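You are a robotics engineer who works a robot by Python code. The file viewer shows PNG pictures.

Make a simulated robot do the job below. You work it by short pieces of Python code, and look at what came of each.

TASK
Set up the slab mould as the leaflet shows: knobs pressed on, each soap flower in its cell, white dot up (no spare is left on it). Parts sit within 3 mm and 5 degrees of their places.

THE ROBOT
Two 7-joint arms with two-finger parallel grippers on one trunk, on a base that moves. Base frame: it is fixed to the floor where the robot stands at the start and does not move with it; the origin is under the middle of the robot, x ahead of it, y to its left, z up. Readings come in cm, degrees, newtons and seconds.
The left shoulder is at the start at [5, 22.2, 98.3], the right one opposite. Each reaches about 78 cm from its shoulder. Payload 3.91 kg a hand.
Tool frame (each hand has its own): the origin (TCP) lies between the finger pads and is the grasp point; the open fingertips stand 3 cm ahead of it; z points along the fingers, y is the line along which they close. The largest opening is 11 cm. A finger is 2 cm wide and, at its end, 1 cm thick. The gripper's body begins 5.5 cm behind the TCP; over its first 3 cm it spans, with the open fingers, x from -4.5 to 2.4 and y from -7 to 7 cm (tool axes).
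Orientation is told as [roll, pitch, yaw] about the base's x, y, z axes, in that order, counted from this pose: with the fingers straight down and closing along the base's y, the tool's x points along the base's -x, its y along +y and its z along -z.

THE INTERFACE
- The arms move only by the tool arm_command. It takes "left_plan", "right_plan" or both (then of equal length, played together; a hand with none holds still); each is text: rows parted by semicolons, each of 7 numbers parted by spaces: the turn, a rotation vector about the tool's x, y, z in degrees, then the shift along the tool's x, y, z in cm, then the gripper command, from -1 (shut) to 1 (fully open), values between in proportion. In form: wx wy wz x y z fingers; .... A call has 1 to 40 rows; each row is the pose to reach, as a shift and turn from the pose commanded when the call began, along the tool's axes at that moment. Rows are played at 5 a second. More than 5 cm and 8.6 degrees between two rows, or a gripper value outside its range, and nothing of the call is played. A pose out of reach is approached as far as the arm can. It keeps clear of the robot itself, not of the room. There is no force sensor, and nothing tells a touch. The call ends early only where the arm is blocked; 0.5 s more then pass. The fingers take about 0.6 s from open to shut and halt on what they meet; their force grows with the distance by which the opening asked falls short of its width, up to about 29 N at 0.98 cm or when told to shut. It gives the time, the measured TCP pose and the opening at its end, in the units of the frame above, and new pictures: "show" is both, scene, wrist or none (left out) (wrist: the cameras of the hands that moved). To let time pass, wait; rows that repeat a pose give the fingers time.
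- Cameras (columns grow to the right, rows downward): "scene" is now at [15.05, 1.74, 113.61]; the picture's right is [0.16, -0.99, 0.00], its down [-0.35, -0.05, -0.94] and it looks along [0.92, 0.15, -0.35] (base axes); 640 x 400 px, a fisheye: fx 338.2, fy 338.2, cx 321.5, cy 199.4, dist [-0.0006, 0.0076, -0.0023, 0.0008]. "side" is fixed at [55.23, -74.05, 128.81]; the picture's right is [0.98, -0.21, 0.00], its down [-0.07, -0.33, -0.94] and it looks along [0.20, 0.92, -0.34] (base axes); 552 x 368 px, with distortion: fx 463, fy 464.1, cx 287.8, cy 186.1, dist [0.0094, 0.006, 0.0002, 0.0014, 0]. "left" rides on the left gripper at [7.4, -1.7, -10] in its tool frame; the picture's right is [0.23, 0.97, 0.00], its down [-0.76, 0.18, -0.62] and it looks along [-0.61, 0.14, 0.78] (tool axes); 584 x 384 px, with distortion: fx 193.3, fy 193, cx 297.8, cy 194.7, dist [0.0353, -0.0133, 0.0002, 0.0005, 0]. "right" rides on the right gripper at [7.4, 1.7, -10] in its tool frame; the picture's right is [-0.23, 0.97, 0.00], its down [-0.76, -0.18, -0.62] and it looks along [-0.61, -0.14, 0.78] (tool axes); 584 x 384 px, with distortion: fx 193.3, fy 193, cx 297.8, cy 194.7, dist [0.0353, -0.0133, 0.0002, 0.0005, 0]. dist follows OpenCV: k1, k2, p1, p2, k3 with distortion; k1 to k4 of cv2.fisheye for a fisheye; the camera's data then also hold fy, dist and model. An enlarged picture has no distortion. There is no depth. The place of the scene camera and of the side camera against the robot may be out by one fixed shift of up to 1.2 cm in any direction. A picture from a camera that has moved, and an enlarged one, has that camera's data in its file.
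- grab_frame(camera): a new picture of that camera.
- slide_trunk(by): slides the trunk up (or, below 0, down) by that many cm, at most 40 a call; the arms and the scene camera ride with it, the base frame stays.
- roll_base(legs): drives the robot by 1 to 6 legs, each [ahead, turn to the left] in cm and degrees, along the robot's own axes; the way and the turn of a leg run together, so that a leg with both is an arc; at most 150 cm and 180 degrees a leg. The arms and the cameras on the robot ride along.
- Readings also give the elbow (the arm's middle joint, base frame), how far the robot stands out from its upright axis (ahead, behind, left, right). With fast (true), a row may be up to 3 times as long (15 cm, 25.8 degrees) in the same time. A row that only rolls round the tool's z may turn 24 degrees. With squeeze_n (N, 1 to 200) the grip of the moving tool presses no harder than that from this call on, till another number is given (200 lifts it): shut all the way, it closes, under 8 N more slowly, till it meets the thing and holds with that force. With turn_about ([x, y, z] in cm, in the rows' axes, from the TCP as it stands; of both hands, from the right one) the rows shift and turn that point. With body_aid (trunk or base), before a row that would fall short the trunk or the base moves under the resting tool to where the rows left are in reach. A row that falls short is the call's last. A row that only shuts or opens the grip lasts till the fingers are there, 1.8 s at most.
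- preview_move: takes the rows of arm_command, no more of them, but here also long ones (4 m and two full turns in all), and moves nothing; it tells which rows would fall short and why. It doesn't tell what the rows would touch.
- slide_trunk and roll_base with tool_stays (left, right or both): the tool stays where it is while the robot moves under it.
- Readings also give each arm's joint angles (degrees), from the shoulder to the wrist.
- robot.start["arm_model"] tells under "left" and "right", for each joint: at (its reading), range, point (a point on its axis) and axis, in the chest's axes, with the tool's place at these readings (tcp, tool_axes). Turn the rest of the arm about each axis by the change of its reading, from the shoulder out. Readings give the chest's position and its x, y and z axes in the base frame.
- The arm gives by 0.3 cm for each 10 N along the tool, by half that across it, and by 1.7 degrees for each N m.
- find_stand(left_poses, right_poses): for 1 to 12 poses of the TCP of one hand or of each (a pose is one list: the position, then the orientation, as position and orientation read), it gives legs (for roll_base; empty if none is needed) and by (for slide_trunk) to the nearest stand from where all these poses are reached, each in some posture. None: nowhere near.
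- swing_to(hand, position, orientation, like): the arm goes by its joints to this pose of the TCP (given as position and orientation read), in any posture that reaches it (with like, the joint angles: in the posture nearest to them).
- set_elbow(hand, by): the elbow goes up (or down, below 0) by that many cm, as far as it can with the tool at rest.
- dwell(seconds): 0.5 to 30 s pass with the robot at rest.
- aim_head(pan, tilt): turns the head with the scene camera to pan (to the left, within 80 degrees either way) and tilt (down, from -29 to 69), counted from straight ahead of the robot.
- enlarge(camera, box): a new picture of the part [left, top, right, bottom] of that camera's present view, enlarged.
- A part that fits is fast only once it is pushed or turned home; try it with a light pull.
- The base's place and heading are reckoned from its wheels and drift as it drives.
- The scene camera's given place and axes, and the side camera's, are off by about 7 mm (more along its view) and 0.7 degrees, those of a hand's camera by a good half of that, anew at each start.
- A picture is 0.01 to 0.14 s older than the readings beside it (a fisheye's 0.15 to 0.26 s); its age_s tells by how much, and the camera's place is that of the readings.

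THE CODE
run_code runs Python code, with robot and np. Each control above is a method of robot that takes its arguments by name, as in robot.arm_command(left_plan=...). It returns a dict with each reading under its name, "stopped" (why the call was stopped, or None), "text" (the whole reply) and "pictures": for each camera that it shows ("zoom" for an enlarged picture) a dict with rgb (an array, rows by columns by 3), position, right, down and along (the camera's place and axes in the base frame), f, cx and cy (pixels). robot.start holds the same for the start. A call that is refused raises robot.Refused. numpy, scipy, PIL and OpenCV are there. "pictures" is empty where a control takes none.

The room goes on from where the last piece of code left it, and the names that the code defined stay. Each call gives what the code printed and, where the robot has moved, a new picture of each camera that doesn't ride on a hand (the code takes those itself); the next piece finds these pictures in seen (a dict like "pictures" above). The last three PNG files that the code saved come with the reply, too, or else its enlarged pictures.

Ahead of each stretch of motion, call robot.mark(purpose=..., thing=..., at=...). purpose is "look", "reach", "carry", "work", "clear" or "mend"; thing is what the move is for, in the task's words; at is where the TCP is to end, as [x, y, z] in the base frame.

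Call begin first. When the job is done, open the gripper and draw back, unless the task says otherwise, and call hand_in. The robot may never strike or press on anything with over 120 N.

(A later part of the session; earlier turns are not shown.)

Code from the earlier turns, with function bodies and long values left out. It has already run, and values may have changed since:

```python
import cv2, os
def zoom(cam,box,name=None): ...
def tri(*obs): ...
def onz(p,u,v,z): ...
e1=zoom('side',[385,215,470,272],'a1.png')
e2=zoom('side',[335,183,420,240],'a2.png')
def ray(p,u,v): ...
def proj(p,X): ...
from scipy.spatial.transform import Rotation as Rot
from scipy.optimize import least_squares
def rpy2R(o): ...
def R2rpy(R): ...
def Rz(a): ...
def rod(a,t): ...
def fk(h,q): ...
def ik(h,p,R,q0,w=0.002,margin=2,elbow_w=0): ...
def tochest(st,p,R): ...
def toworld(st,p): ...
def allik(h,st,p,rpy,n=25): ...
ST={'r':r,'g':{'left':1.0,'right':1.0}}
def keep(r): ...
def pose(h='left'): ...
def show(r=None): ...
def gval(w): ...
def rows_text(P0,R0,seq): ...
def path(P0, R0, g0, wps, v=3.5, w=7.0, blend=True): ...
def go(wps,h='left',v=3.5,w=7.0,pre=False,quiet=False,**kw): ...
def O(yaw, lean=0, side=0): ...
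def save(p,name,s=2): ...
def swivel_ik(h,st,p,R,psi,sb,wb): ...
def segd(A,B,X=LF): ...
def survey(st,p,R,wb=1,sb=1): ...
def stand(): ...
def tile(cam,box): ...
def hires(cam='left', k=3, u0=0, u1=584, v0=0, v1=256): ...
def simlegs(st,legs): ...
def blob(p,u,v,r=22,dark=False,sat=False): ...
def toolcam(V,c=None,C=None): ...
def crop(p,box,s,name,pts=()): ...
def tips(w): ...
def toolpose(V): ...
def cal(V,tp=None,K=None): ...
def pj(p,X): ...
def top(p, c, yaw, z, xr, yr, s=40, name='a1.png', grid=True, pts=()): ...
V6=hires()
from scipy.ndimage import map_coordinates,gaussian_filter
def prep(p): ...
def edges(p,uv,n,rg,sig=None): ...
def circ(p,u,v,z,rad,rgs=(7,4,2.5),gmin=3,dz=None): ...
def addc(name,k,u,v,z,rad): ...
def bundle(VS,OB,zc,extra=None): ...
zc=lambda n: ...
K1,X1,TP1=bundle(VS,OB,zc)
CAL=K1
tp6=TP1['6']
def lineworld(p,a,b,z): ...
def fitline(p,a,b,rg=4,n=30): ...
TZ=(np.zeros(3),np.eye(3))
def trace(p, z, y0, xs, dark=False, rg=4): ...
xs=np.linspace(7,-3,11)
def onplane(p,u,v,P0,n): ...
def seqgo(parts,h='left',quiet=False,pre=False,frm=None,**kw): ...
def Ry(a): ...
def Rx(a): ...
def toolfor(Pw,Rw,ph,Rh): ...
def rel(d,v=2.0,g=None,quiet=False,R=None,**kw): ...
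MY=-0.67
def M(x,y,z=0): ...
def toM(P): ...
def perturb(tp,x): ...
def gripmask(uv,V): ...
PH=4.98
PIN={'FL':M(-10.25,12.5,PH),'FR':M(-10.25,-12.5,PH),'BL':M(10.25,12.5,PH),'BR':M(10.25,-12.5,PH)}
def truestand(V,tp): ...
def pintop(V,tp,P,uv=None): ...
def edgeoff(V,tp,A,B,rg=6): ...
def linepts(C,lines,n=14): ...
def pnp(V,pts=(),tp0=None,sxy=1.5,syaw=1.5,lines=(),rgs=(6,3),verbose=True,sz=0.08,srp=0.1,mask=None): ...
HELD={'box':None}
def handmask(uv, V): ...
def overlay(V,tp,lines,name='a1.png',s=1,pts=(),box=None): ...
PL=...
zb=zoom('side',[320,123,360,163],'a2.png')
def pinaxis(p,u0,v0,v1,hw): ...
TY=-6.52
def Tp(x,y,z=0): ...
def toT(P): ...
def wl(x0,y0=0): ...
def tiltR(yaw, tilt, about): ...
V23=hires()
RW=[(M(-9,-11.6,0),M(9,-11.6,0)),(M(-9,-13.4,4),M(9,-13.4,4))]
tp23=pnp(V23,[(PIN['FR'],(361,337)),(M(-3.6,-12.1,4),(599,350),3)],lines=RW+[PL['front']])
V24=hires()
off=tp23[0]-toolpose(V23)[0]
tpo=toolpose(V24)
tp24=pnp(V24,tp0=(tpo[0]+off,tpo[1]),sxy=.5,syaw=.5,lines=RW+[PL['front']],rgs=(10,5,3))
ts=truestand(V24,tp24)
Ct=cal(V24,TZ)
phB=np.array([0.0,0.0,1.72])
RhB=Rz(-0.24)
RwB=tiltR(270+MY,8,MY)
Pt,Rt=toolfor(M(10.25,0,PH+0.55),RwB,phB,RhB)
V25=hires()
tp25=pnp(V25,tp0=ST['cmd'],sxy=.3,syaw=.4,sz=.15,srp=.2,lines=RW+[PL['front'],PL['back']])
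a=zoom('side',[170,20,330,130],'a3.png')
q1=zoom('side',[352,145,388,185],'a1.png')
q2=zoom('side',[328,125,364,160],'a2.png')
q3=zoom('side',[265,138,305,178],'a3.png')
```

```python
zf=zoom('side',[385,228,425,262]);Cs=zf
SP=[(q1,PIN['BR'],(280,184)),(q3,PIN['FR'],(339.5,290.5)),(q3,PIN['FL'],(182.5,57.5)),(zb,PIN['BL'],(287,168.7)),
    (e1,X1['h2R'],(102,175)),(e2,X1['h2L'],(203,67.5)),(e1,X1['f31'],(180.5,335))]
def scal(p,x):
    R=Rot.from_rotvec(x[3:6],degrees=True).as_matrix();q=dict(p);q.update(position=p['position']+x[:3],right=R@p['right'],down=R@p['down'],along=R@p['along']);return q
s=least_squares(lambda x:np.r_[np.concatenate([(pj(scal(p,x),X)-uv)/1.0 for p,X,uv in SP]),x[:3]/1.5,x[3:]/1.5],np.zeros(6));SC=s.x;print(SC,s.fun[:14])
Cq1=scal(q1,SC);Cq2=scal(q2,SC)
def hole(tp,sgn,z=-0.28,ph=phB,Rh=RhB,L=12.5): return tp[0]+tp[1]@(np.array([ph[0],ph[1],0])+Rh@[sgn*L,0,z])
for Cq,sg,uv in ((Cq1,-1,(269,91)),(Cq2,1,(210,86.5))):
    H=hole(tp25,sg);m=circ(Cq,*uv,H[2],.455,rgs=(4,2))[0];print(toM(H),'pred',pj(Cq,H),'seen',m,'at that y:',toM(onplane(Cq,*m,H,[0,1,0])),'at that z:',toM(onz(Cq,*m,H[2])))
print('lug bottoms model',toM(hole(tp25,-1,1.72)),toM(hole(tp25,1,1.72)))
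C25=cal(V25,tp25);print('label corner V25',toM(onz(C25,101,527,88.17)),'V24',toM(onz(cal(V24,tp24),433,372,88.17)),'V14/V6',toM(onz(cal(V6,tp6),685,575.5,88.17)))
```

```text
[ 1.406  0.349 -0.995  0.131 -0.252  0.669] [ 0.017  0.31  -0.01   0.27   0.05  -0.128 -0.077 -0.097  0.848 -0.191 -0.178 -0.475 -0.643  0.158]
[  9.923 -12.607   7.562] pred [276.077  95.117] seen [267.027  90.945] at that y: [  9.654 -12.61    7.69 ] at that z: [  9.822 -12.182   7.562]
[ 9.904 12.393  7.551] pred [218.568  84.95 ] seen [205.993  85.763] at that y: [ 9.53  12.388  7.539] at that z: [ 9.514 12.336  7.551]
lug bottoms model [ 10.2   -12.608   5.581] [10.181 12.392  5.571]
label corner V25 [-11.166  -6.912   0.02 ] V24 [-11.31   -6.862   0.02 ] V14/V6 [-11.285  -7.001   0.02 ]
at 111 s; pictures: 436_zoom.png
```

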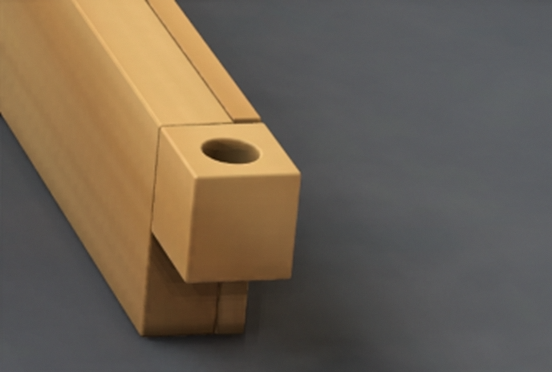

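```python
def darkc(p,u,v,hw=24,hh=9):
    c=prep(p)[0][int(v)-hh:int(v)+hh+1,int(u)-hw:int(u)+hw+1];bg=np.percentile(c,75);lo=c.min();w=np.clip((bg*0.8+lo*0.2-c)/((bg-lo)*0.2),0,1)
    n,l=cv2.connectedComponents((w>0).astype(np.uint8));w=w*(l==l[hh,hw]);Y,X=np.mgrid[:w.shape[0],:w.shape[1]]
    return np.array([(w*X).sum()/w.sum()+int(u)-hw,(w*Y).sum()/w.sum()+int(v)-hh])
for Cq,sg,uv in ((Cq1,-1,(269,91)),(Cq2,1,(210,86.5))):
    H=hole(tp25,sg);m=darkc(Cq,*uv);print(m,toM(onplane(Cq,*m,H,[0,1,0])),toM(onz(Cq,*m,H[2])))
for a,b in (((249,117),(255,166)),((313,102),(317,156)),((229,92),(237,215))):
    A,B=fitline(Cq1,a,b,rg=4);yy=M(0,-13.5 if a[0]>240 else -11.7);PA=toM(onplane(Cq1,*A,yy,Rz(MY)@[0,1,0]));PB=toM(onplane(Cq1,*B,yy,Rz(MY)@[0,1,0]))
    print(PA,PB,np.degrees(np.arctan2(PB[0]-PA[0],PA[2]-PB[2])))
crop(Cq1,(220,70,340,220),5,'a1.png',[pj(Cq1,tp25[0]+tp25[1]@RhB@np.array([x,y,z])) for x,y,z in [(-13.4,.9,-.28),(-13.4,-.9,-.28),(-13.4,.9,1.72),(-13.4,-.9,1.72),(-11.6,-.9,-.28),(-12.5,0,-.28)]]+[pj(Cq1,PIN['BR'])])
```

```text
[269.287  90.576] [  9.718 -12.61    7.696] [  9.895 -12.158   7.562]
[209.153  85.446] [ 9.624 12.39   7.544] [ 9.614 12.359  7.551]
[  8.904 -13.5     7.255] [  9.101 -13.5     5.859] 8.06158055224174
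[ 10.632 -13.5     7.578] [ 10.846 -13.5     6.046] 7.953172279384645
[  8.885 -11.7     7.443] [  9.322 -11.7     3.897] 7.015182599613495
at 111 s; pictures: a1.png
```

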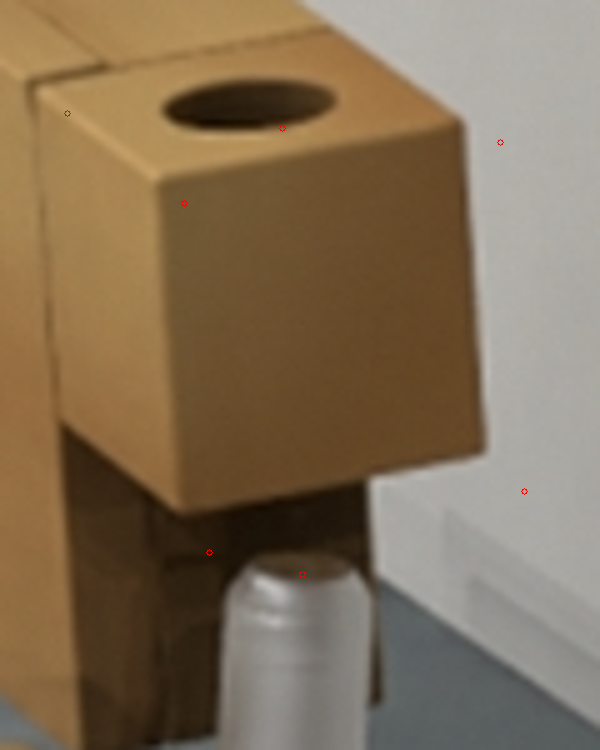

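```python
h1=zoom('left',[0,205,100,285],'a1.png');h2=zoom('left',[0,135,80,215],'a2.png')
for h_ in (h1,h2):
    h_['tool']=V25['tool'];print(pj(cal(h_,tp25),np.array([PIN['FR'],M(-11.3,-6.9,0.02),M(-9.35,-11.6,0),M(-11.15,-11.6,0)])))
def corner(V,tp,uv,z):
    return toM(onz(cal(V,tp),*uv,z))
for nm,V,tp,l1,l2 in (('V6',V6,tp6,((675,574),(430,535)),((685,578),(685.5,587))),('V23',V23,tp23,((346,90),(324,15)),((342,100),(322,97))),('V24',V24,tp24,((430,360),(346,25)),((428,371),(412,369)))):
    a,b=fitline(V,*l1,rg=4);c,d=fitline(V,*l2,rg=3,n=6);print(nm,corner(V,tp,a,88.17),corner(V,tp,b,88.17),corner(V,tp,c,88.17),corner(V,tp,d,88.17))
```

```text
[[ 209.007  276.719]
 [ 193.445 -140.896]
 [ 442.322   46.931]
 [ 337.154   41.725]]
[[252.712 615.441]
 [237.029 194.585]
 [487.837 383.87 ]
 [381.853 378.623]]
V6 [-11.274  -6.455   0.02 ] [-11.277   6.244   0.02 ] [-11.471  -6.987   0.02 ] [-12.138  -6.989   0.02 ]
V23 [-11.337  -6.644   0.02 ] [-11.336  -4.916   0.02 ] [-11.543  -6.964   0.02 ] [-12.068  -6.964   0.02 ]
V24 [-11.271  -6.356   0.02 ] [-11.196   3.66    0.02 ] [-11.504  -6.914   0.02 ] [-12.058  -6.91    0.02 ]
at 111 s; pictures: a1.png, a2.png
```

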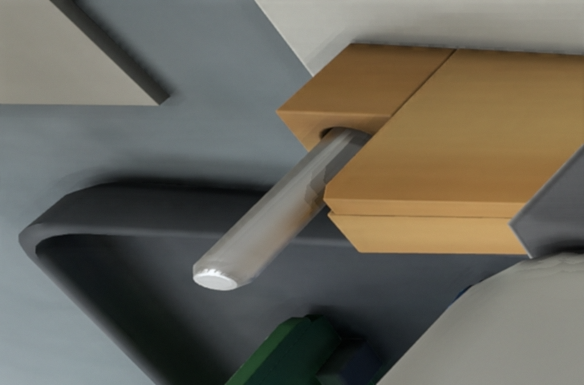

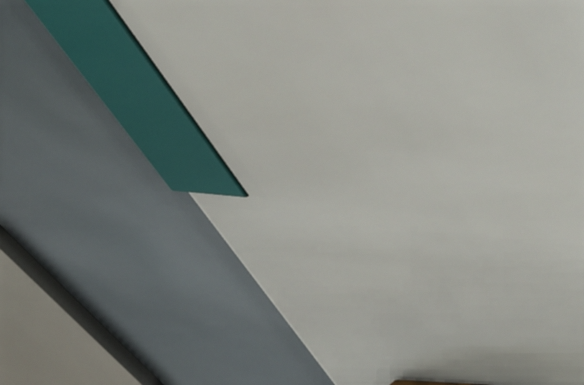

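```python
LAB=[(M(-11.28,-6.6,0.03),M(-11.28,6.6,0.03))]
tpr=toolpose(V25);print(tpr[0],R2rpy(tpr[1]),toM(tpr[0]))
def linedata(V,tp,lines,rg=8):
    C=cal(V,tp);X,Tn,idx=linepts(C,lines,n=40);uv=pj(C,X);t=pj(C,X+1e-3*Tn)-uv;t/=np.linalg.norm(t,axis=1)[:,None];n=np.c_[t[:,1],-t[:,0]]
    d,g=edges(V,uv,n,rg);ok=(g>2.5)&~gripmask(uv,V);return V,X[ok],(uv+d[:,None]*n)[ok],n[ok]
LD=[linedata(h2,tp25,LAB,14),linedata(h1,tp25,[(M(-11,-11.6,0),M(-4,-11.6,0))]),linedata(h1,tp25,[(M(-9,-13.4,4),M(-6,-13.4,4))])]
mR=darkc(Cq1,269,91);mL=darkc(Cq2,210,86.5)
def fit(useside):
    def f(x):
        tp=perturb(tpr,x[:6]);K={'dc':CAL['dc']+x[6:9],'dw':CAL['dw']+x[9:12]}
        r=[x[:6]/[1,1,.07,.1,.1,.25],x[6:9]/.05,x[9:12]/.1,x[12:15]/[.05,.03,.07],x[15:17]/[.3,.08],x[17:]/.04]
        r+=[(pj(cal(h1,tp,K),PIN['FR'])-[215.5,280.5])/1.2,(pj(cal(h2,tp,K),M(-11.28,-7.0,0.03))-[248,196.5])/2]
        for i,(V,X,E,n) in enumerate(LD): r.append(((pj(cal(V,tp,K),X+[0,x[17]*(i>0),0])-E)*n).sum(1)/(1.2*np.sqrt(len(X)/2)))
        Rh=Ry(x[15])@Rz(-0.24+x[16]);H=lambda sg,z:tp[0]+tp[1]@(x[12:15]+Rh@[sg*12.5,0,z])
        if useside: r+=[(pj(Cq1,H(-1,-.28))-mR)/0.8,(pj(Cq2,H(1,-.28))-mL)/0.8]
        f.o=(tp,H);return np.concatenate(r)
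    s=least_squares(f,np.zeros(18));f(s.x);tp,H=f.o;print(useside,'cost',round(2*s.cost,1),s.x,'\n  lugs',toM(H(-1,1.62)),toM(H(1,1.62)));return tp,H
fit(False);tpf,Hf=fit(True)
```

```text
[100.327  45.914  95.227] [  7.776   0.01  -90.648] [9.925 0.511 7.077]
False cost 43.1 [-0.176 -0.61   0.062  0.009 -0.004  0.004 -0.002  0.004 -0.031 -0.01  -0.008 -0.001  0.     0.     0.     0.     0.     0.055] 
  lugs [ 10.032 -12.6     5.537] [ 9.917 12.4    5.531]
True cost 48.6 [-0.162 -0.513  0.129 -0.008 -0.023  0.053 -0.02   0.008 -0.013 -0.03   0.005 -0.037  0.018  0.    -0.103 -0.289  0.016  0.056] 
  lugs [ 10.031 -12.494   5.772] [ 9.919 12.506  5.634]
at 111 s; pictures: none, as the robot has not moved
```

```python
P=tpf[0]+[0.30,0.03,0];Rn=Rz(-0.25)@tpf[1]
r=seqgo([('m',[(P+[0,0,-0.2],Rn,None)],0.5)],frm=tpf)
q1b=scal(zoom('side',[352,145,388,185]),SC);q2b=scal(zoom('side',[328,125,364,160]),SC)
for Cq,sg,uv in ((q1b,-1,(278,97)),(q2b,1,(219,92))):
    m=darkc(Cq,*uv);print(m,toM(onplane(Cq,*m,M(0,sg*12.5),Rz(MY)@[0,1,0])))
```

```text
t 112.1 stop None | L [100.53, 45.77, 95.29] [7.8, 0.1, -90.6] open 1.78 
  q [-1.2, 98.8, -94.1, 25.9, 6.4, 65.3, 83.8] elbow [69.93, 43.69, 120.43] base [17.77, 45.62, -87.1] chest z 118.0
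[276.739  94.557] [  9.983 -12.5     7.54 ]
[216.865  88.917] [ 9.893 12.5    7.406]
at 112 s; pictures: scene, side, 440_zoom.png, 441_zoom.png
```

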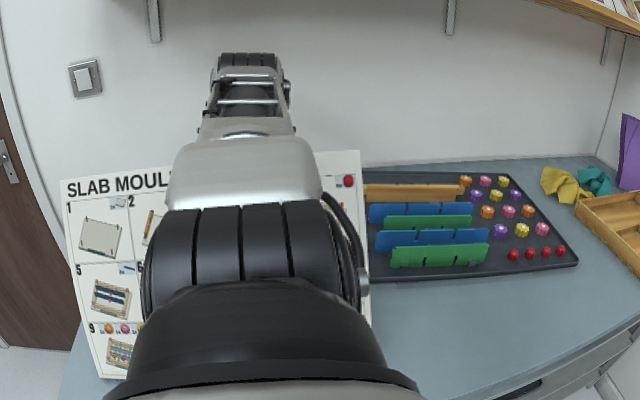

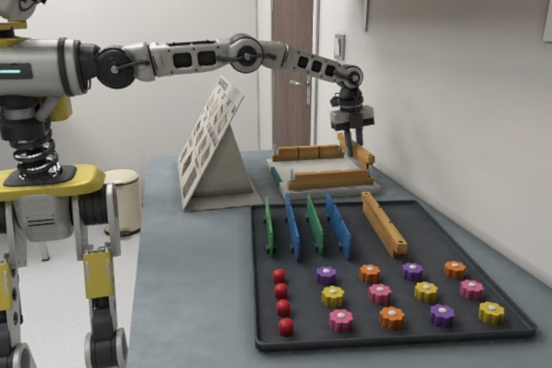

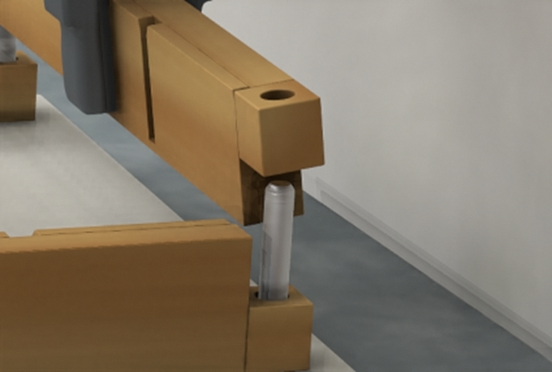

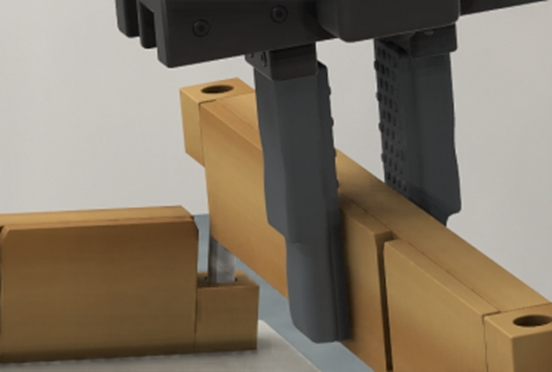

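```python
Pc,Rc=ST['cmd'];P=Pc+[0.08,0,0];Rn=Rz(-0.18)@Rc
r=seqgo([('m',[(P+[0,0,-0.3],Rn,None)],0.5),('m',[(P+[0,0,-1.35],Rn,None)],0.5)],frm=ST['cmd'])
q1b=scal(zoom('side',[352,145,388,185],'a1.png'),SC);q2b=scal(zoom('side',[328,125,364,160],'a2.png'),SC)
for Cq,sg,uv in ((q1b,-1,(277,133)),(q2b,1,(218,127))):
    m=darkc(Cq,*uv);print(m,toM(onplane(Cq,*m,M(0,sg*12.5),Rz(MY)@[0,1,0])))
V26=hires(u0=195,u1=390);Ct=cal(V26,TZ);print(trace(Ct,-0.3,0.9,xs),'\n',trace(Ct,-0.3,-0.4,xs,True))
```

```text
t 113.5 stop None | L [100.61, 45.92, 94.84] [8.1, 0.5, -91.1] open 1.78 
  q [-1.4, 96.5, -93.8, 22.6, 5.7, 66.0, 83.7] elbow [70.11, 43.58, 119.22] base [17.77, 45.62, -87.1] chest z 118.05
[281.582 135.094] [ 10.2   -12.5     6.382]
[212.573 129.824] [ 9.817 12.5    6.216]
[0.871 0.875 0.878 0.878 0.883 0.891 0.884 0.875 0.943 0.908 0.906] 
 [-0.411 -0.408 -0.406 -0.469 -0.402 -0.396 -0.396 -0.396 -0.398 -0.4   -0.497]
at 114 s; pictures: scene, side, a1.png, a2.png
```

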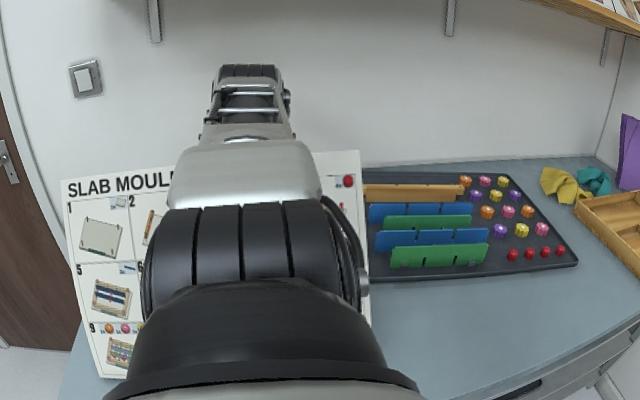

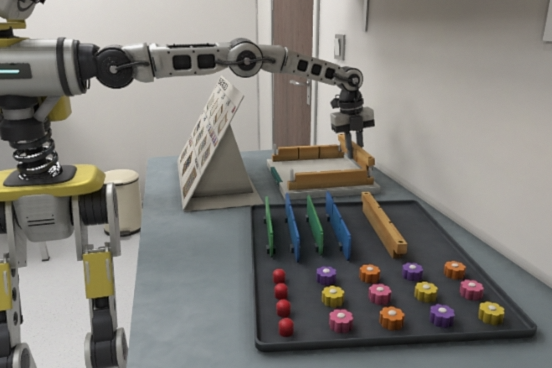

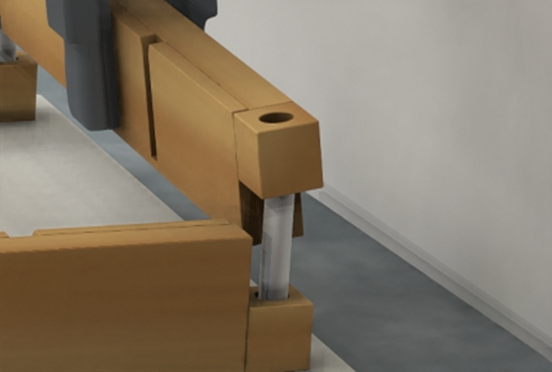

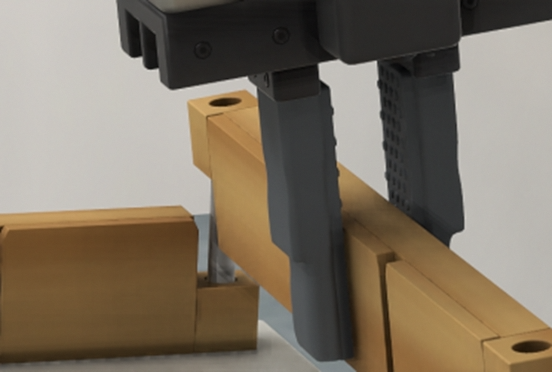

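```python
def sidehole(p,X,sg):
    u,v=pj(p,X);c=prep(p)[0];w=c[int(v)-22:int(v)+23,int(u)-22:int(u)+23];w=gaussian_filter(w,(1.5,5));k=np.unravel_index(w.argmin(),w.shape)
    m=darkc(p,int(u)-22+k[1],int(v)-22+k[0]);return m,toM(onplane(p,*m,M(0,sg*12.5),Rz(MY)@[0,1,0]))
print(sidehole(q1b,M(10,-12.5,6.9),-1),sidehole(q2b,M(10.15,12.5,7.0),1))
robot.mark(purpose='mend',thing='back long wall',at=list(M(10,0,6.9)))
Pc,Rc=ST['cmd'];P=Pc+[-0.05,0,1.0];Rn=Rz(0.15)@Rc
r=seqgo([('m',[(P,Rn,None)],0.6)],frm=ST['cmd'])
def chk():
    global q1b,q2b
    q1b=scal(zoom('side',[352,145,388,185],'a1.png'),SC);q2b=scal(zoom('side',[328,125,364,160],'a2.png'),SC)
    z=toM(pose()[0])[2]+0.25
    print(sidehole(q1b,M(10,-12.5,z),-1),sidehole(q2b,M(10,12.5,z),1))
chk()
h1=zoom('left',[0,205,100,285]);h1['tool']=pose();h2=zoom('left',[0,135,80,215],'a3.png');h2['tool']=pose()
save(h1,'a3.png',1)
```

```text
(array([275.59 , 117.284]), array([  9.993, -12.5  ,   6.898])) (array([199.27 ,  77.552]), array([ 9.356, 12.5  ,  7.759]))
t 114.8 stop None | L [100.6, 45.81, 94.62] [7.8, 0.0, -91.2] open 1.78 
  q [-1.1, 97.3, -94.3, 23.8, 6.6, 65.9, 83.3] elbow [69.89, 43.16, 119.85] base [17.77, 45.62, -87.1] chest z 118.13
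(array([275.823, 130.487]), array([ 10.025, -12.5  ,   6.522])) (array([226.31 ,  91.698]), array([10.177, 12.5  ,  7.313]))
at 115 s; pictures: scene, side, a1.png, a2.png, a3.png
```

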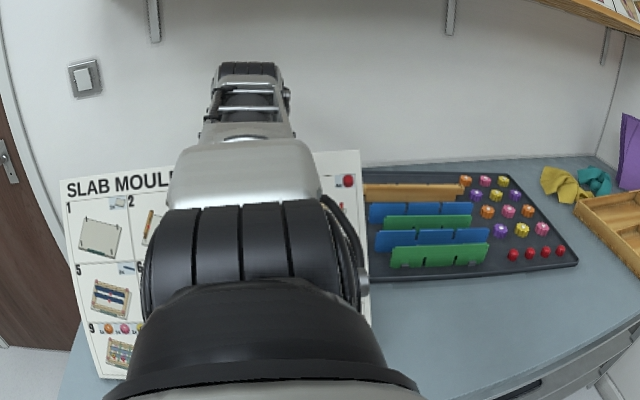

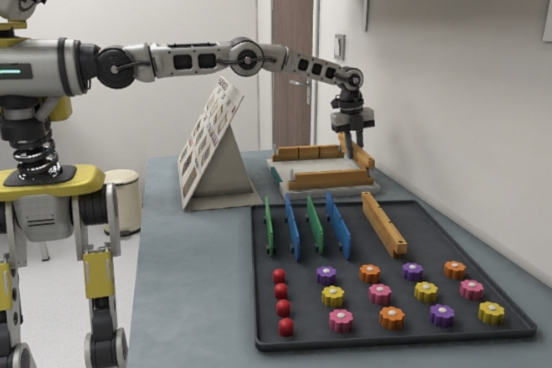

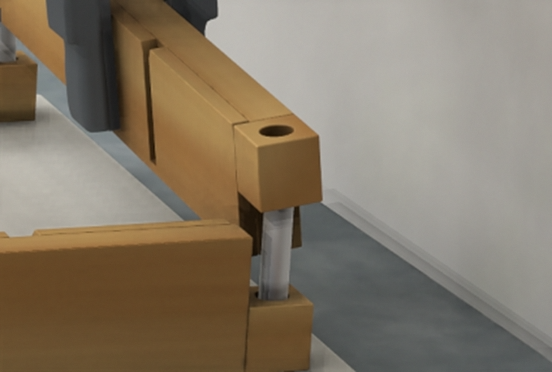

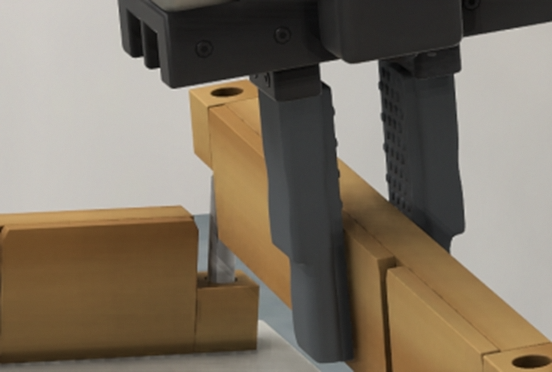

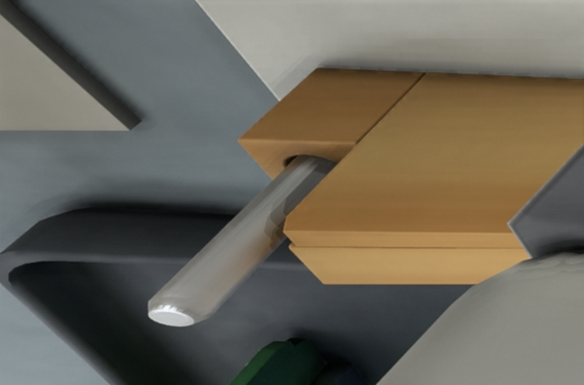

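```python
def about(tp,pt,Q): return pt+Q@(tp[0]-pt),Q@tp[1]
P,Rn=about(ST['cmd'],M(10.25,-12.5,4.7),Rz(0.35))
r=seqgo([('m',[(P,Rn,None)],0.5),('g',-1,1)],frm=ST['cmd'])
q1b=scal(zoom('side',[352,145,388,185]),SC);q2b=scal(zoom('side',[328,125,364,160],'a2.png'),SC)
print(sidehole(q1b,M(10,-12.5,6.5),-1),sidehole(q2b,M(10,12.5,7.3),1))
```

```text
t 115.2 stop None | L [100.4, 45.91, 94.76] [7.6, -0.1, -90.8] open 1.78 
  q [-1.2, 97.7, -94.2, 24.7, 6.6, 65.5, 83.7] elbow [69.83, 43.65, 119.85] base [17.77, 45.62, -87.1] chest z 118.13
(array([275.897, 129.25 ]), array([ 10.024, -12.5  ,   6.557])) (array([197.785,  65.984]), array([ 9.297, 12.5  ,  8.097]))
at 115 s; pictures: scene, side, a2.png
```

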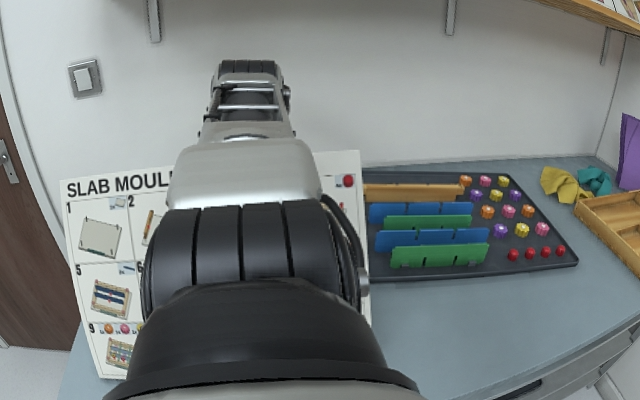

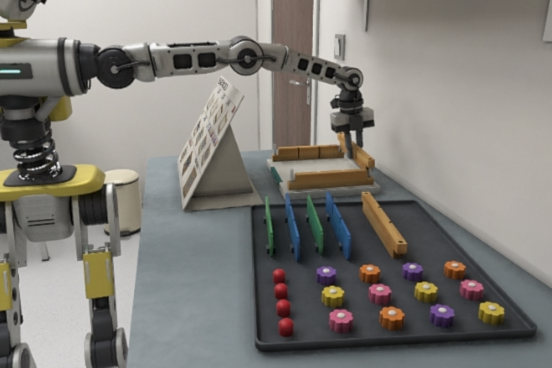

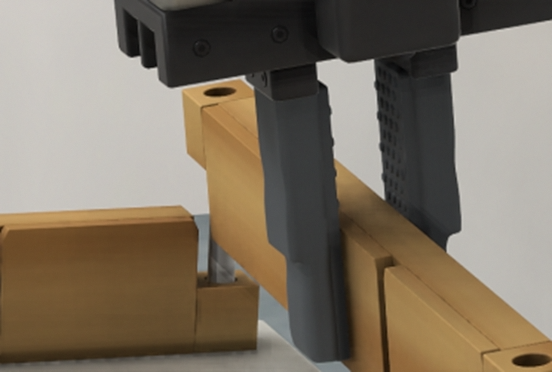

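```python
robot.mark(purpose='carry',thing='back long wall',at=list(M(10,0,6.0)))
P,Rn=about(ST['cmd'],M(10.25,-12.5,4.7),Rx(-1.75))
r=seqgo([('m',[(P,Rn,None)],0.3,0.7),('m',[(P+[0.02,0,-0.3],Rn,None)],0.3)],frm=ST['cmd'])
q1b=scal(zoom('side',[352,145,388,185],'a1.png'),SC);q2b=scal(zoom('side',[328,125,364,160],'a2.png'),SC)
```

```text
t 117.1 stop None | L [100.62, 45.77, 94.25] [7.9, -2.0, -90.9] open 1.78 
  q [0.7, 96.8, -98.2, 24.0, 10.9, 65.4, 81.9] elbow [69.78, 43.58, 119.67] base [17.77, 45.62, -87.1] chest z 118.13
at 117 s; pictures: scene, side, a1.png, a2.png
```

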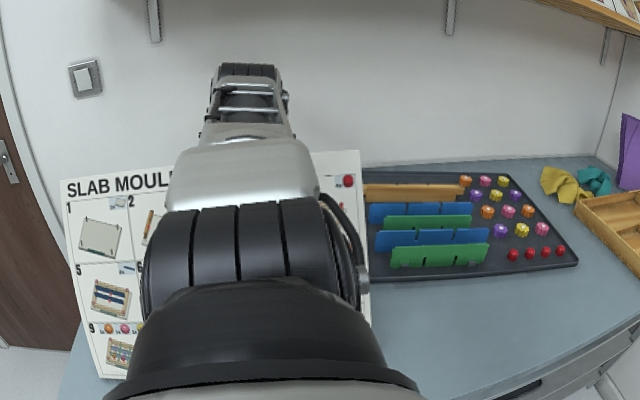

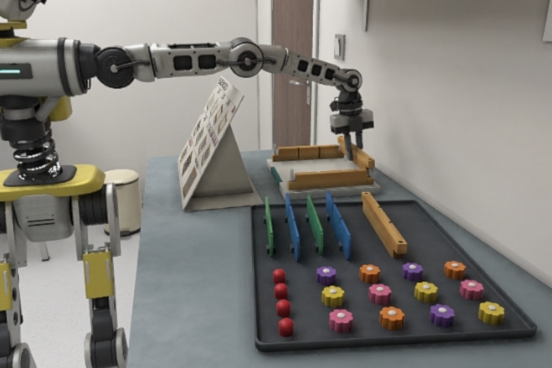

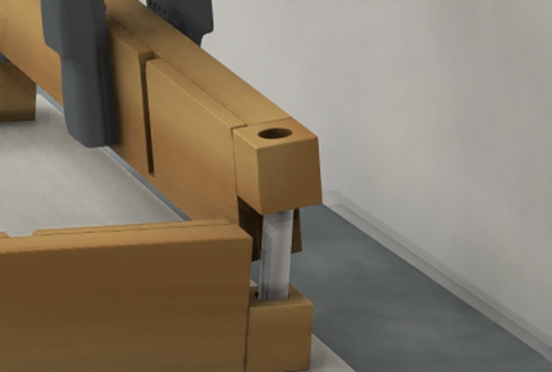

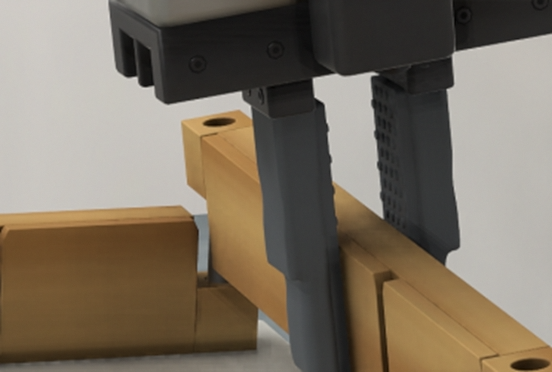

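```python
Pc,Rc=ST['cmd']
r=seqgo([('m',[(Pc+[0.02,0,-0.35],None,None)],0.3)],frm=ST['cmd'])
q1b=scal(zoom('side',[352,145,388,185]),SC);q2b=scal(zoom('side',[328,125,364,160]),SC)
a=darkc(q1b,275,143);b=darkc(q2b,219,132);print(a,toM(onplane(q1b,*a,M(0,-12.5),Rz(MY)@[0,1,0])),b,toM(onplane(q2b,*b,M(0,12.5),Rz(MY)@[0,1,0])))
robot.mark(purpose='clear',thing='back long wall',at=list(ST['cmd'][0]))
r=seqgo([('g',gval(2.7),3)],frm=ST['cmd'])
a=zoom('side',[315,115,395,195],'a1.png')
```

```text
t 117.9 stop None | L [100.52, 45.85, 93.99] [7.8, -1.9, -90.8] open 1.78 
  q [0.8, 95.5, -98.8, 22.1, 11.5, 66.2, 81.9] elbow [70.11, 43.73, 118.73] base [17.77, 45.62, -87.1] chest z 118.0
[274.233 143.124] [ 10.003 -12.5     6.164] [218.617 132.089] [10.    12.5    6.142]
t 118.9 stop None | L [100.57, 45.84, 93.76] [7.8, -1.9, -90.3] open 2.65 
  q [0.7, 94.9, -99.5, 20.9, 12.1, 66.7, 82.4] elbow [69.73, 43.76, 118.47] base [17.77, 45.62, -87.1] chest z 118.0
at 119 s; pictures: scene, side, a1.png
```

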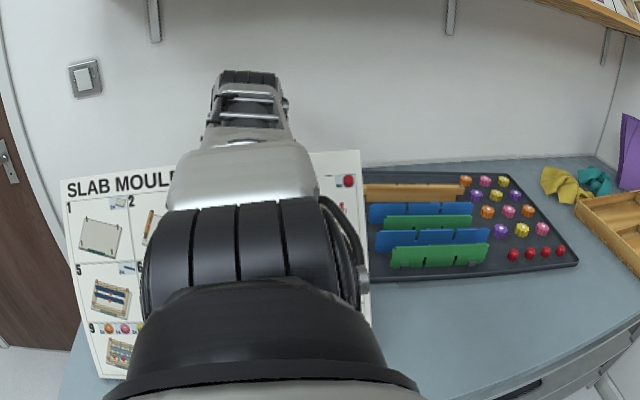

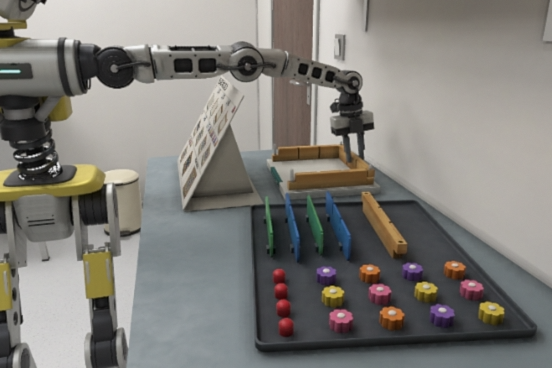

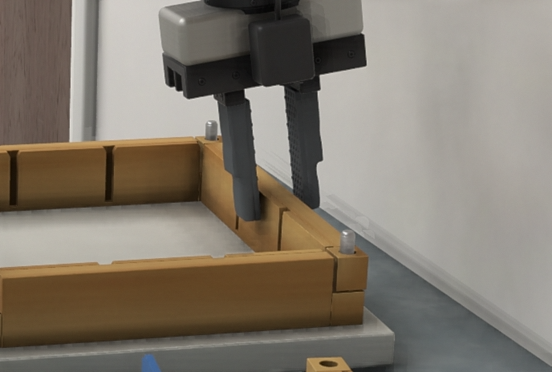

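```python
HELD['box']=None
Pc,Rc=ST['cmd']
r=seqgo([('m',[(Pc-Rc[:,2]*3.5,None,None),([93.3,37,100.5],O(264),gval(3.6))],3.0)],frm=ST['cmd'])
robot.mark(purpose='reach',thing='front long wall',at=[93.5,8.4,90])
r=keep(robot.roll_base(legs=[[19.5,-0.6]]));show()
V27=hires()
def odo(V,Vref,tpref):
    # carry the last correction of the odometry over to a new picture
    P0,R0=toolpose(Vref);P,R=toolpose(V);dy=np.degrees(np.arctan2((tpref[1]@R0.T)[1,0],(tpref[1]@R0.T)[0,0]))
    d=tpref[0]-P0;d[2]=0;return P0+d+Rz(dy)@(P-P0),Rz(dy)@R
tp27=odo(V27,V23,tp23);print(toT(tp27[0]))
overlay(V27,tp27,wl(0),pts=[X1['h2R'],X1['h2L']],s=0.8)
```

```text
t 120.9 stop None | L [93.4, 37.34, 100.6] [0.1, 0.2, -95.9] open 3.57 
  q [-12.8, 120.5, -74.4, 56.7, -1.0, 62.9, 89.3] elbow [66.76, 39.85, 131.01] base [17.77, 45.62, -87.1] chest z 118.0
t 122.8 stop None | L [94.19, 16.79, 100.6] [0.1, 0.2, -96.7] open 3.57 
  q [-12.8, 120.5, -74.5, 56.7, -0.9, 62.9, 89.3] elbow [67.99, 19.4, 131.14] base [18.42, 25.74, -87.7] chest z 118.01
[-0.174  8.273 14.341]
at 123 s; pictures: scene, side, a1.png
```

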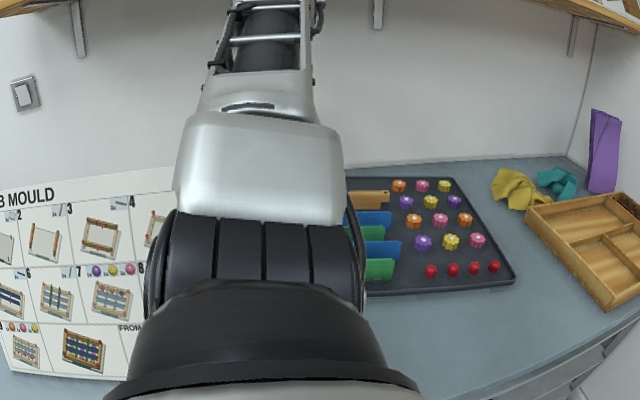

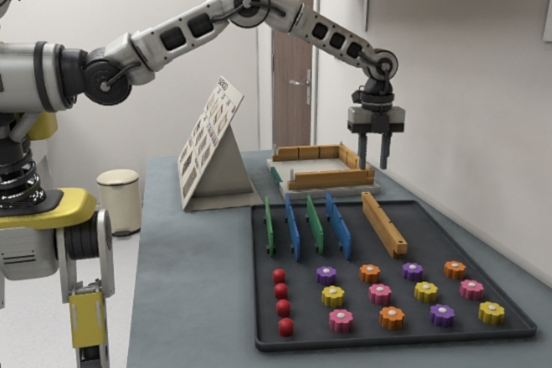

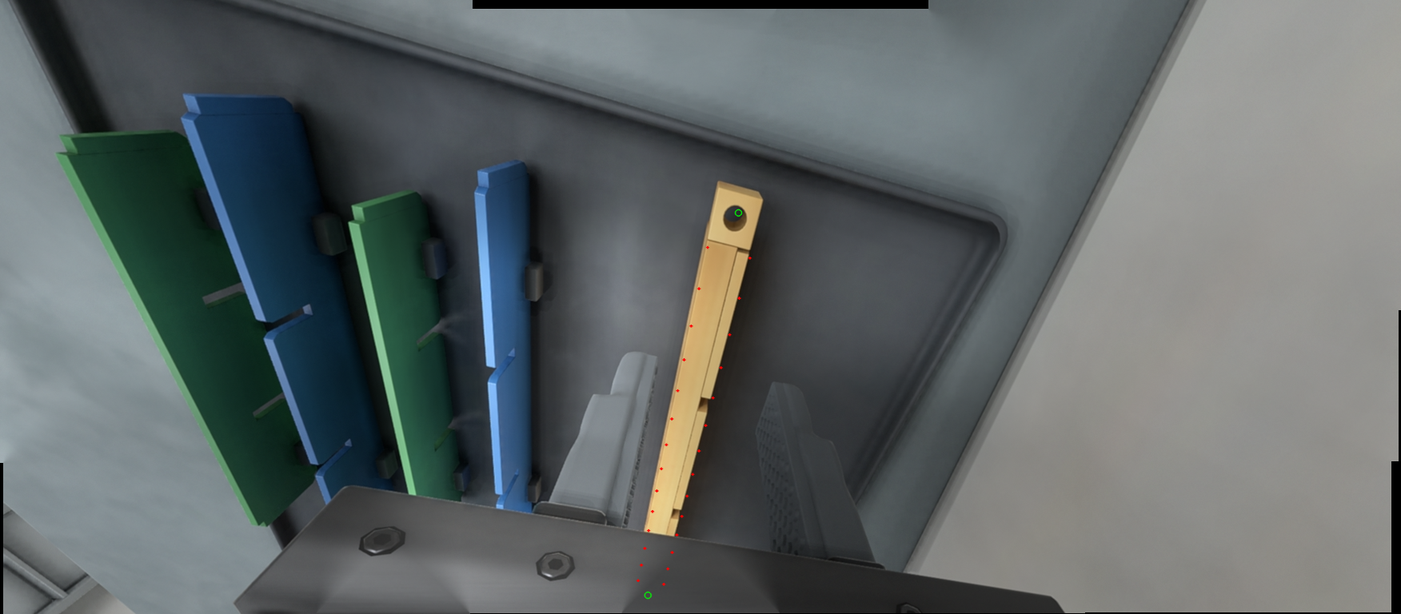

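```python
C=cal(V27,tp27)
tp27=pnp(V27,[(X1['h2L'],circ(C,918.5,272.5,90.25,.455)[0],0.3)],tp0=tp27,sxy=.5,syaw=.4,lines=wl(0));print(truestand(V27,tp27))
G=Tp(0,0,3.62);Rg=O(270+TY)
r=seqgo([('m',[(G+[0,0,5.5],Rg,None)],3.0),('m',[(G,Rg,None)],2.2),('g',-1,1)],frm=tp27)
V28=hires(u0=195,u1=390)
robot.mark(purpose='carry',thing='front long wall',at=list(M(-10.25,0,3.7)))
r=seqgo([('m',[(G+[0,0,3],None,None)],1.2),('m',[(G+[-1,2,9],None,None),([86,26,101],O(267),None),(M(-9,-6,13),O(270+MY),None)],2.6)],frm=ST['cmd'])
V29=hires();HELD['box']=((-13.4,13.4),(-.9,.9),(-0.4,3.8))
for V in (V28,V29):
    Ct=cal(V,TZ);print(trace(Ct,-0.38,0.9,xs),'\n',trace(Ct,-0.38,0.4,xs,True))
overlay(V29,ST['cmd'],RW+LAB+[PL['front']],pts=PIN.values(),s=0.8)
```

```text
lines 1:-2.9 10:0.1
 pts [ 0. -0.] shift [ 0.118  0.214 -0.003  0.001 -0.001  0.164] -> M [  4.361 -28.589  12.438] [  0.036   0.15  -95.758]
(np.float64(18.56), np.float64(25.53), np.float64(-87.5), np.float64(118.01))
t 126.3 stop None | L [93.32, 8.42, 89.95] [0.1, 0.1, -96.7] open 1.76 
  q [-40.6, 110.1, -39.8, 50.5, -9.4, 55.1, 101.9] elbow [69.66, 15.74, 123.71] base [18.54, 25.8, -87.8] chest z 118.01
t 131.1 stop None | L [81.22, 39.7, 101.22] [0.1, 0.0, -90.9] open 1.76 
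  q [19.4, 141.1, -118.4, 90.7, -0.7, 46.5, 65.4] elbow [60.62, 30.91, 138.86] base [18.54, 25.8, -87.8] chest z 118.01
[0.863 0.864 0.862 0.832 0.86  0.854 0.845 0.9   0.844 0.852 0.855] 
 [0.369 0.366 0.366 0.414 0.363 0.359 0.357 0.357 0.355 0.355 0.358]
[0.868 0.869 0.87  0.932 0.868 0.855 0.841 0.827 0.92  0.848 0.858] 
 [0.367 0.368 0.364 0.412 0.361 0.363 0.359 0.357 0.355 0.355 0.358]
at 131 s; pictures: scene, side, a1.png
```

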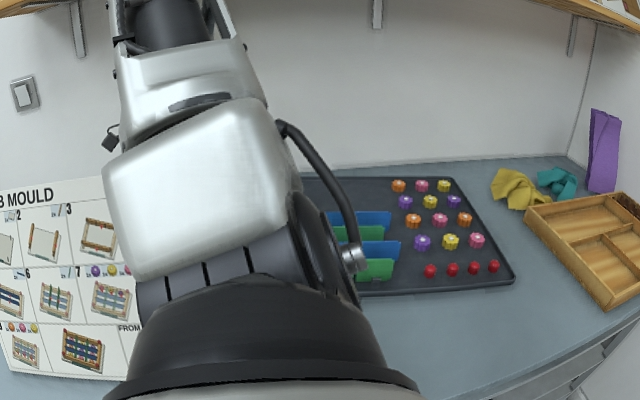

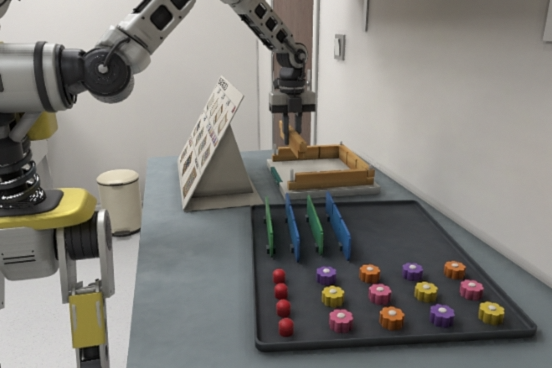

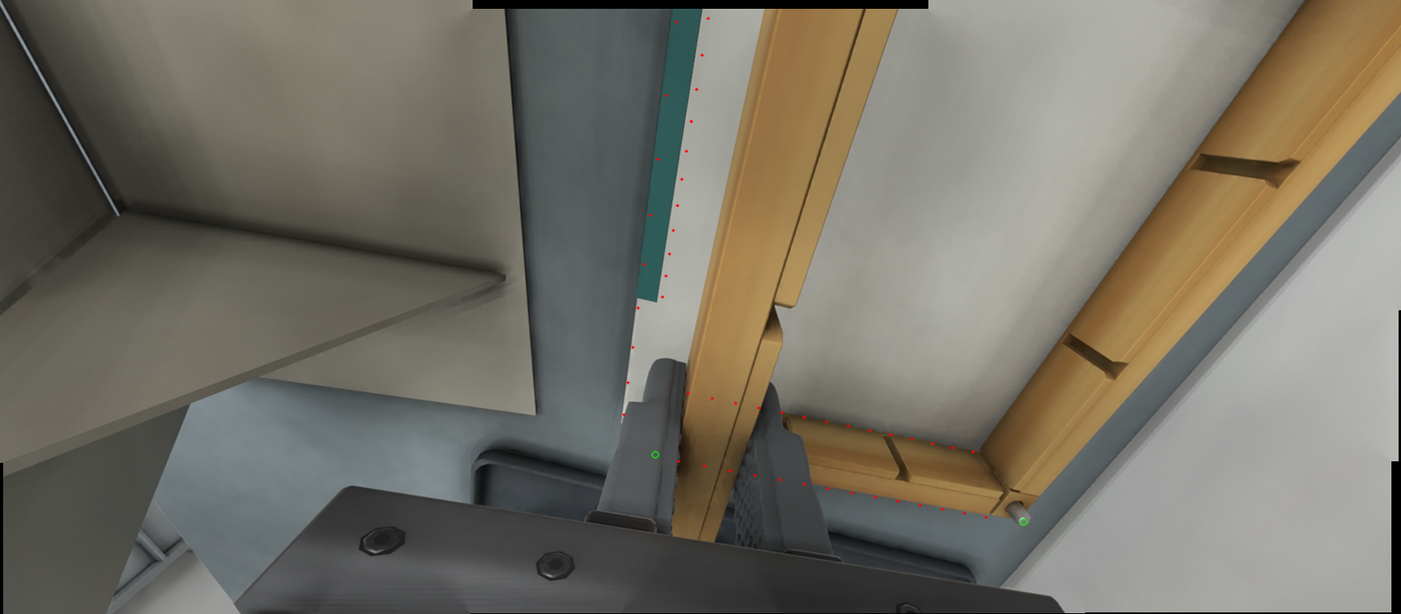

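```python
Ct=cal(V29,TZ);print(trace(Ct,-0.2,-0.9,xs),trace(Ct,-0.2,0.4,xs,True))
def tracex(p,z,x0,ys,rg=5):
    X=np.c_[0*ys+x0,ys,0*ys+z];uv=pj(p,X);d=pj(p,X+[0.01,0,0])-uv;t=pj(p,X+[0,0.01,0])-uv;t/=np.linalg.norm(t,axis=1)[:,None];n=np.c_[t[:,1],-t[:,0]]
    e,g=edges(p,uv,n,rg);return x0+e/((d*n).sum(1)/0.01)
print('groove',tracex(Ct,-0.2,4.35,np.array([.55,.65,.75])),'ref V16',tracex(cal(V24,TZ),-0.28,4.35,np.array([-.55,-.65,-.75])))
BW=[(M(9.35,-11,0),M(9.35,11,0)),(M(11.15,-11,4),M(11.15,11,4))]
LABE=[(M(-11.4,-7,0.03),M(-12.3,-7,0.03))]
tp29=pnp(V29,[(PIN['BR'],(1279.5,651)),(M(-11.28,-7,0.03),(821.5,377.5))],tp0=ST['cmd'],sxy=.5,syaw=.4,sz=.12,lines=RW+LAB+BW)
phF=np.array([0,0,1.7]);RhF=Rz(0.07)
Pt,Rt=toolfor(M(-10.25,0,PH+0.55),O(270+MY),phF,RhF)
r=seqgo([('m',[(Pt+[0,0,3.0],Rt,None)],2.0),('m',[(Pt,Rt,None)],1.0),('g',-1,1)],frm=tp29)
V30=hires()
tp30=pnp(V30,tp0=ST['cmd'],sxy=.3,syaw=.4,sz=.15,srp=.15,lines=RW+LAB+BW)
overlay(V30,tp30,RW+LAB+BW,pts=PIN.values(),s=0.8)
q3b=scal(zoom('side',[268,128,310,185],'a2.png'),SC)
for sg in (-1,1): H=hole(tp30,sg,-0.2,phF,RhF);print(toM(H),pj(q3b,H))
```

```text
[-0.877 -0.879 -0.884 -0.89  -0.893 -0.904 -0.895 -0.825 -0.851 -0.993 -0.94 ] [0.404 0.405 0.4   0.453 0.398 0.398 0.396 0.391 0.393 0.39  0.393]
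groove [4.297 4.297 4.296] ref V16 [4.378 4.38  4.383]
 lines 8:0.6 7:-1.0 11:-0.2 10:1.8 11:-0.9
 pts [-0.5 -0.9 -0.1  0.2] shift [ 0.221 -0.12  -0.041  0.062  0.029 -0.193] -> M [-8.777 -6.117 12.959] [ -0.03    0.062 -90.193]
t 133.7 stop None | L [79.82, 45.73, 95.38] [0.1, -0.1, -90.5] open 1.76 
  q [33.3, 136.7, -132.6, 85.4, -1.1, 42.0, 58.5] elbow [62.01, 34.78, 134.52] base [18.54, 25.8, -87.8] chest z 118.01
 lines - - 8:-0.0 12:-0.0 -
 pts [] shift [ 0.008 -0.    -0.019 -0.045  0.007  0.275] -> M [-10.242   0.      7.211] [ -0.007  -0.045 -89.655]
[-10.182 -12.5     7.421] [296.633 206.985]
[-10.302  12.5     7.401] [182.899  53.294]
at 134 s; pictures: scene, side, a1.png, a2.png
```

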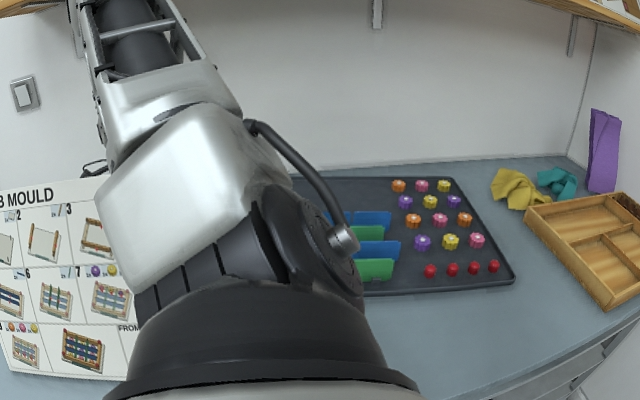

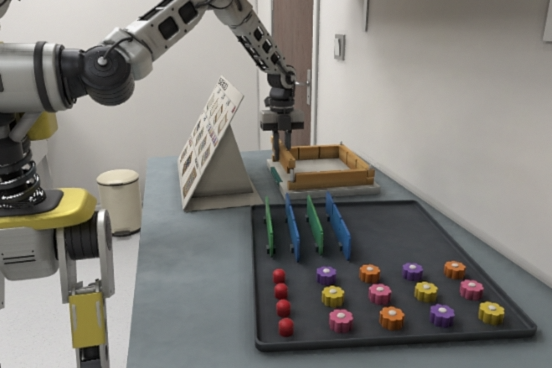

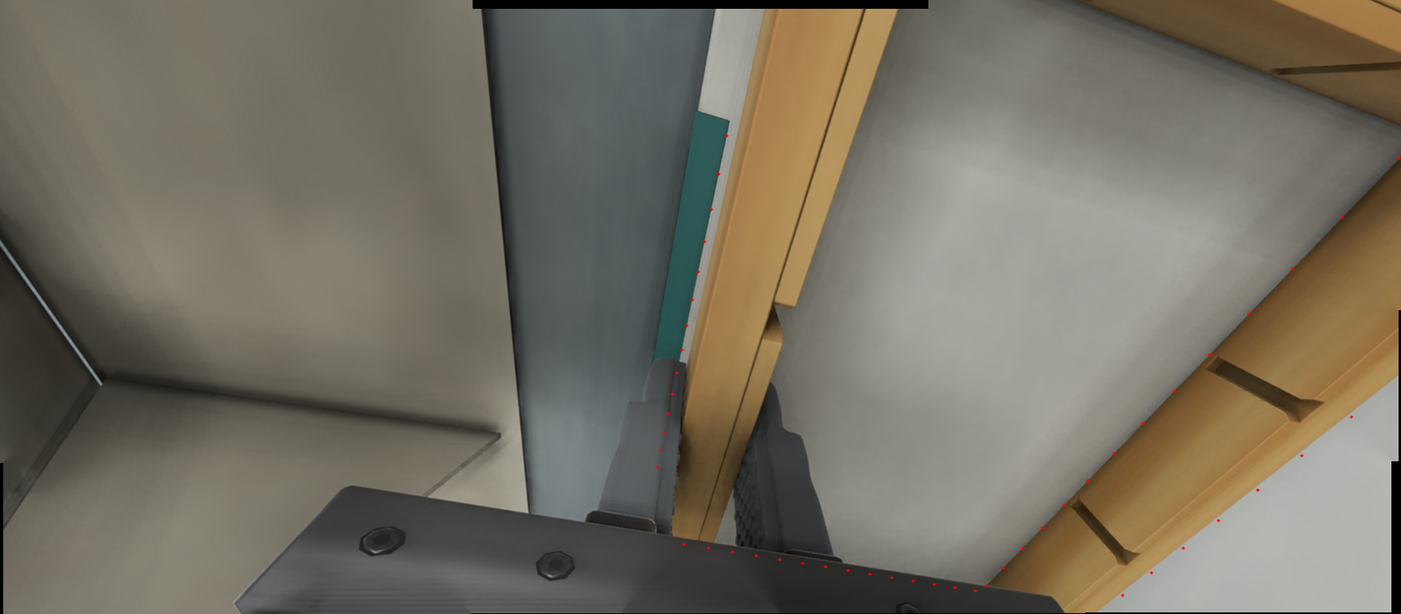

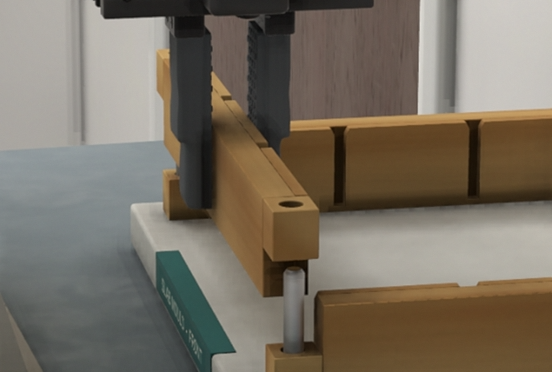

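```python
C=cal(V30,tp30)
for nm,l,z in (('label end',((877,140),(906,149)),.03),('label in',((908,165),(853,435)),.03),('plate',((891,25),(875,130)),-.3),('LW bottom',((1390,14),(1735,152)),0),('BW bottom',((1735,215),(1260,705)),0),('BW top',((1735,488),(1385,748)),3.95)):
    a,b=fitline(V30,*l,rg=5,n=12);print(nm,toM(onz(C,*a,88.15+z)),toM(onz(C,*b,88.15+z)))
print('cam',toM(C['position']))
q4=scal(zoom('side',[276,150,308,184],'a1.png'),SC);q5=scal(zoom('side',[264,128,296,160],'a2.png'),SC)
print(pj(q4,PIN['FR']),pj(q4,M(-10.25,-12.5,7.4)),pj(q5,np.array([M(-11.15,13.4,7.4),M(-11.15,13.4,5.5),M(-11.15,13.4,1.9),M(-11.15,13.4,0)])))
```

```text
label end [-12.141   6.985   0.03 ] [-11.431   6.985   0.03 ]
label in [-11.279   6.686   0.03 ] [-11.282  -0.423   0.03 ]
plate [-12.266   9.004  -0.3  ] [-12.266   7.14   -0.3  ]
LW bottom [-1.903 11.657  0.   ] [ 7.985 11.608  0.   ]
BW bottom [ 9.363 10.648  0.   ] [ 9.337 -8.918  0.   ]
BW top [11.028  5.378  3.95 ] [11.008 -6.512  3.95 ]
cam [-11.899   7.316  17.319]
[273.53  210.488] [274.256 107.545] [[176.5    88.231]
 [177.099 160.778]
 [178.219 296.411]
 [178.802 367.048]]
at 134 s; pictures: a1.png, a2.png
```

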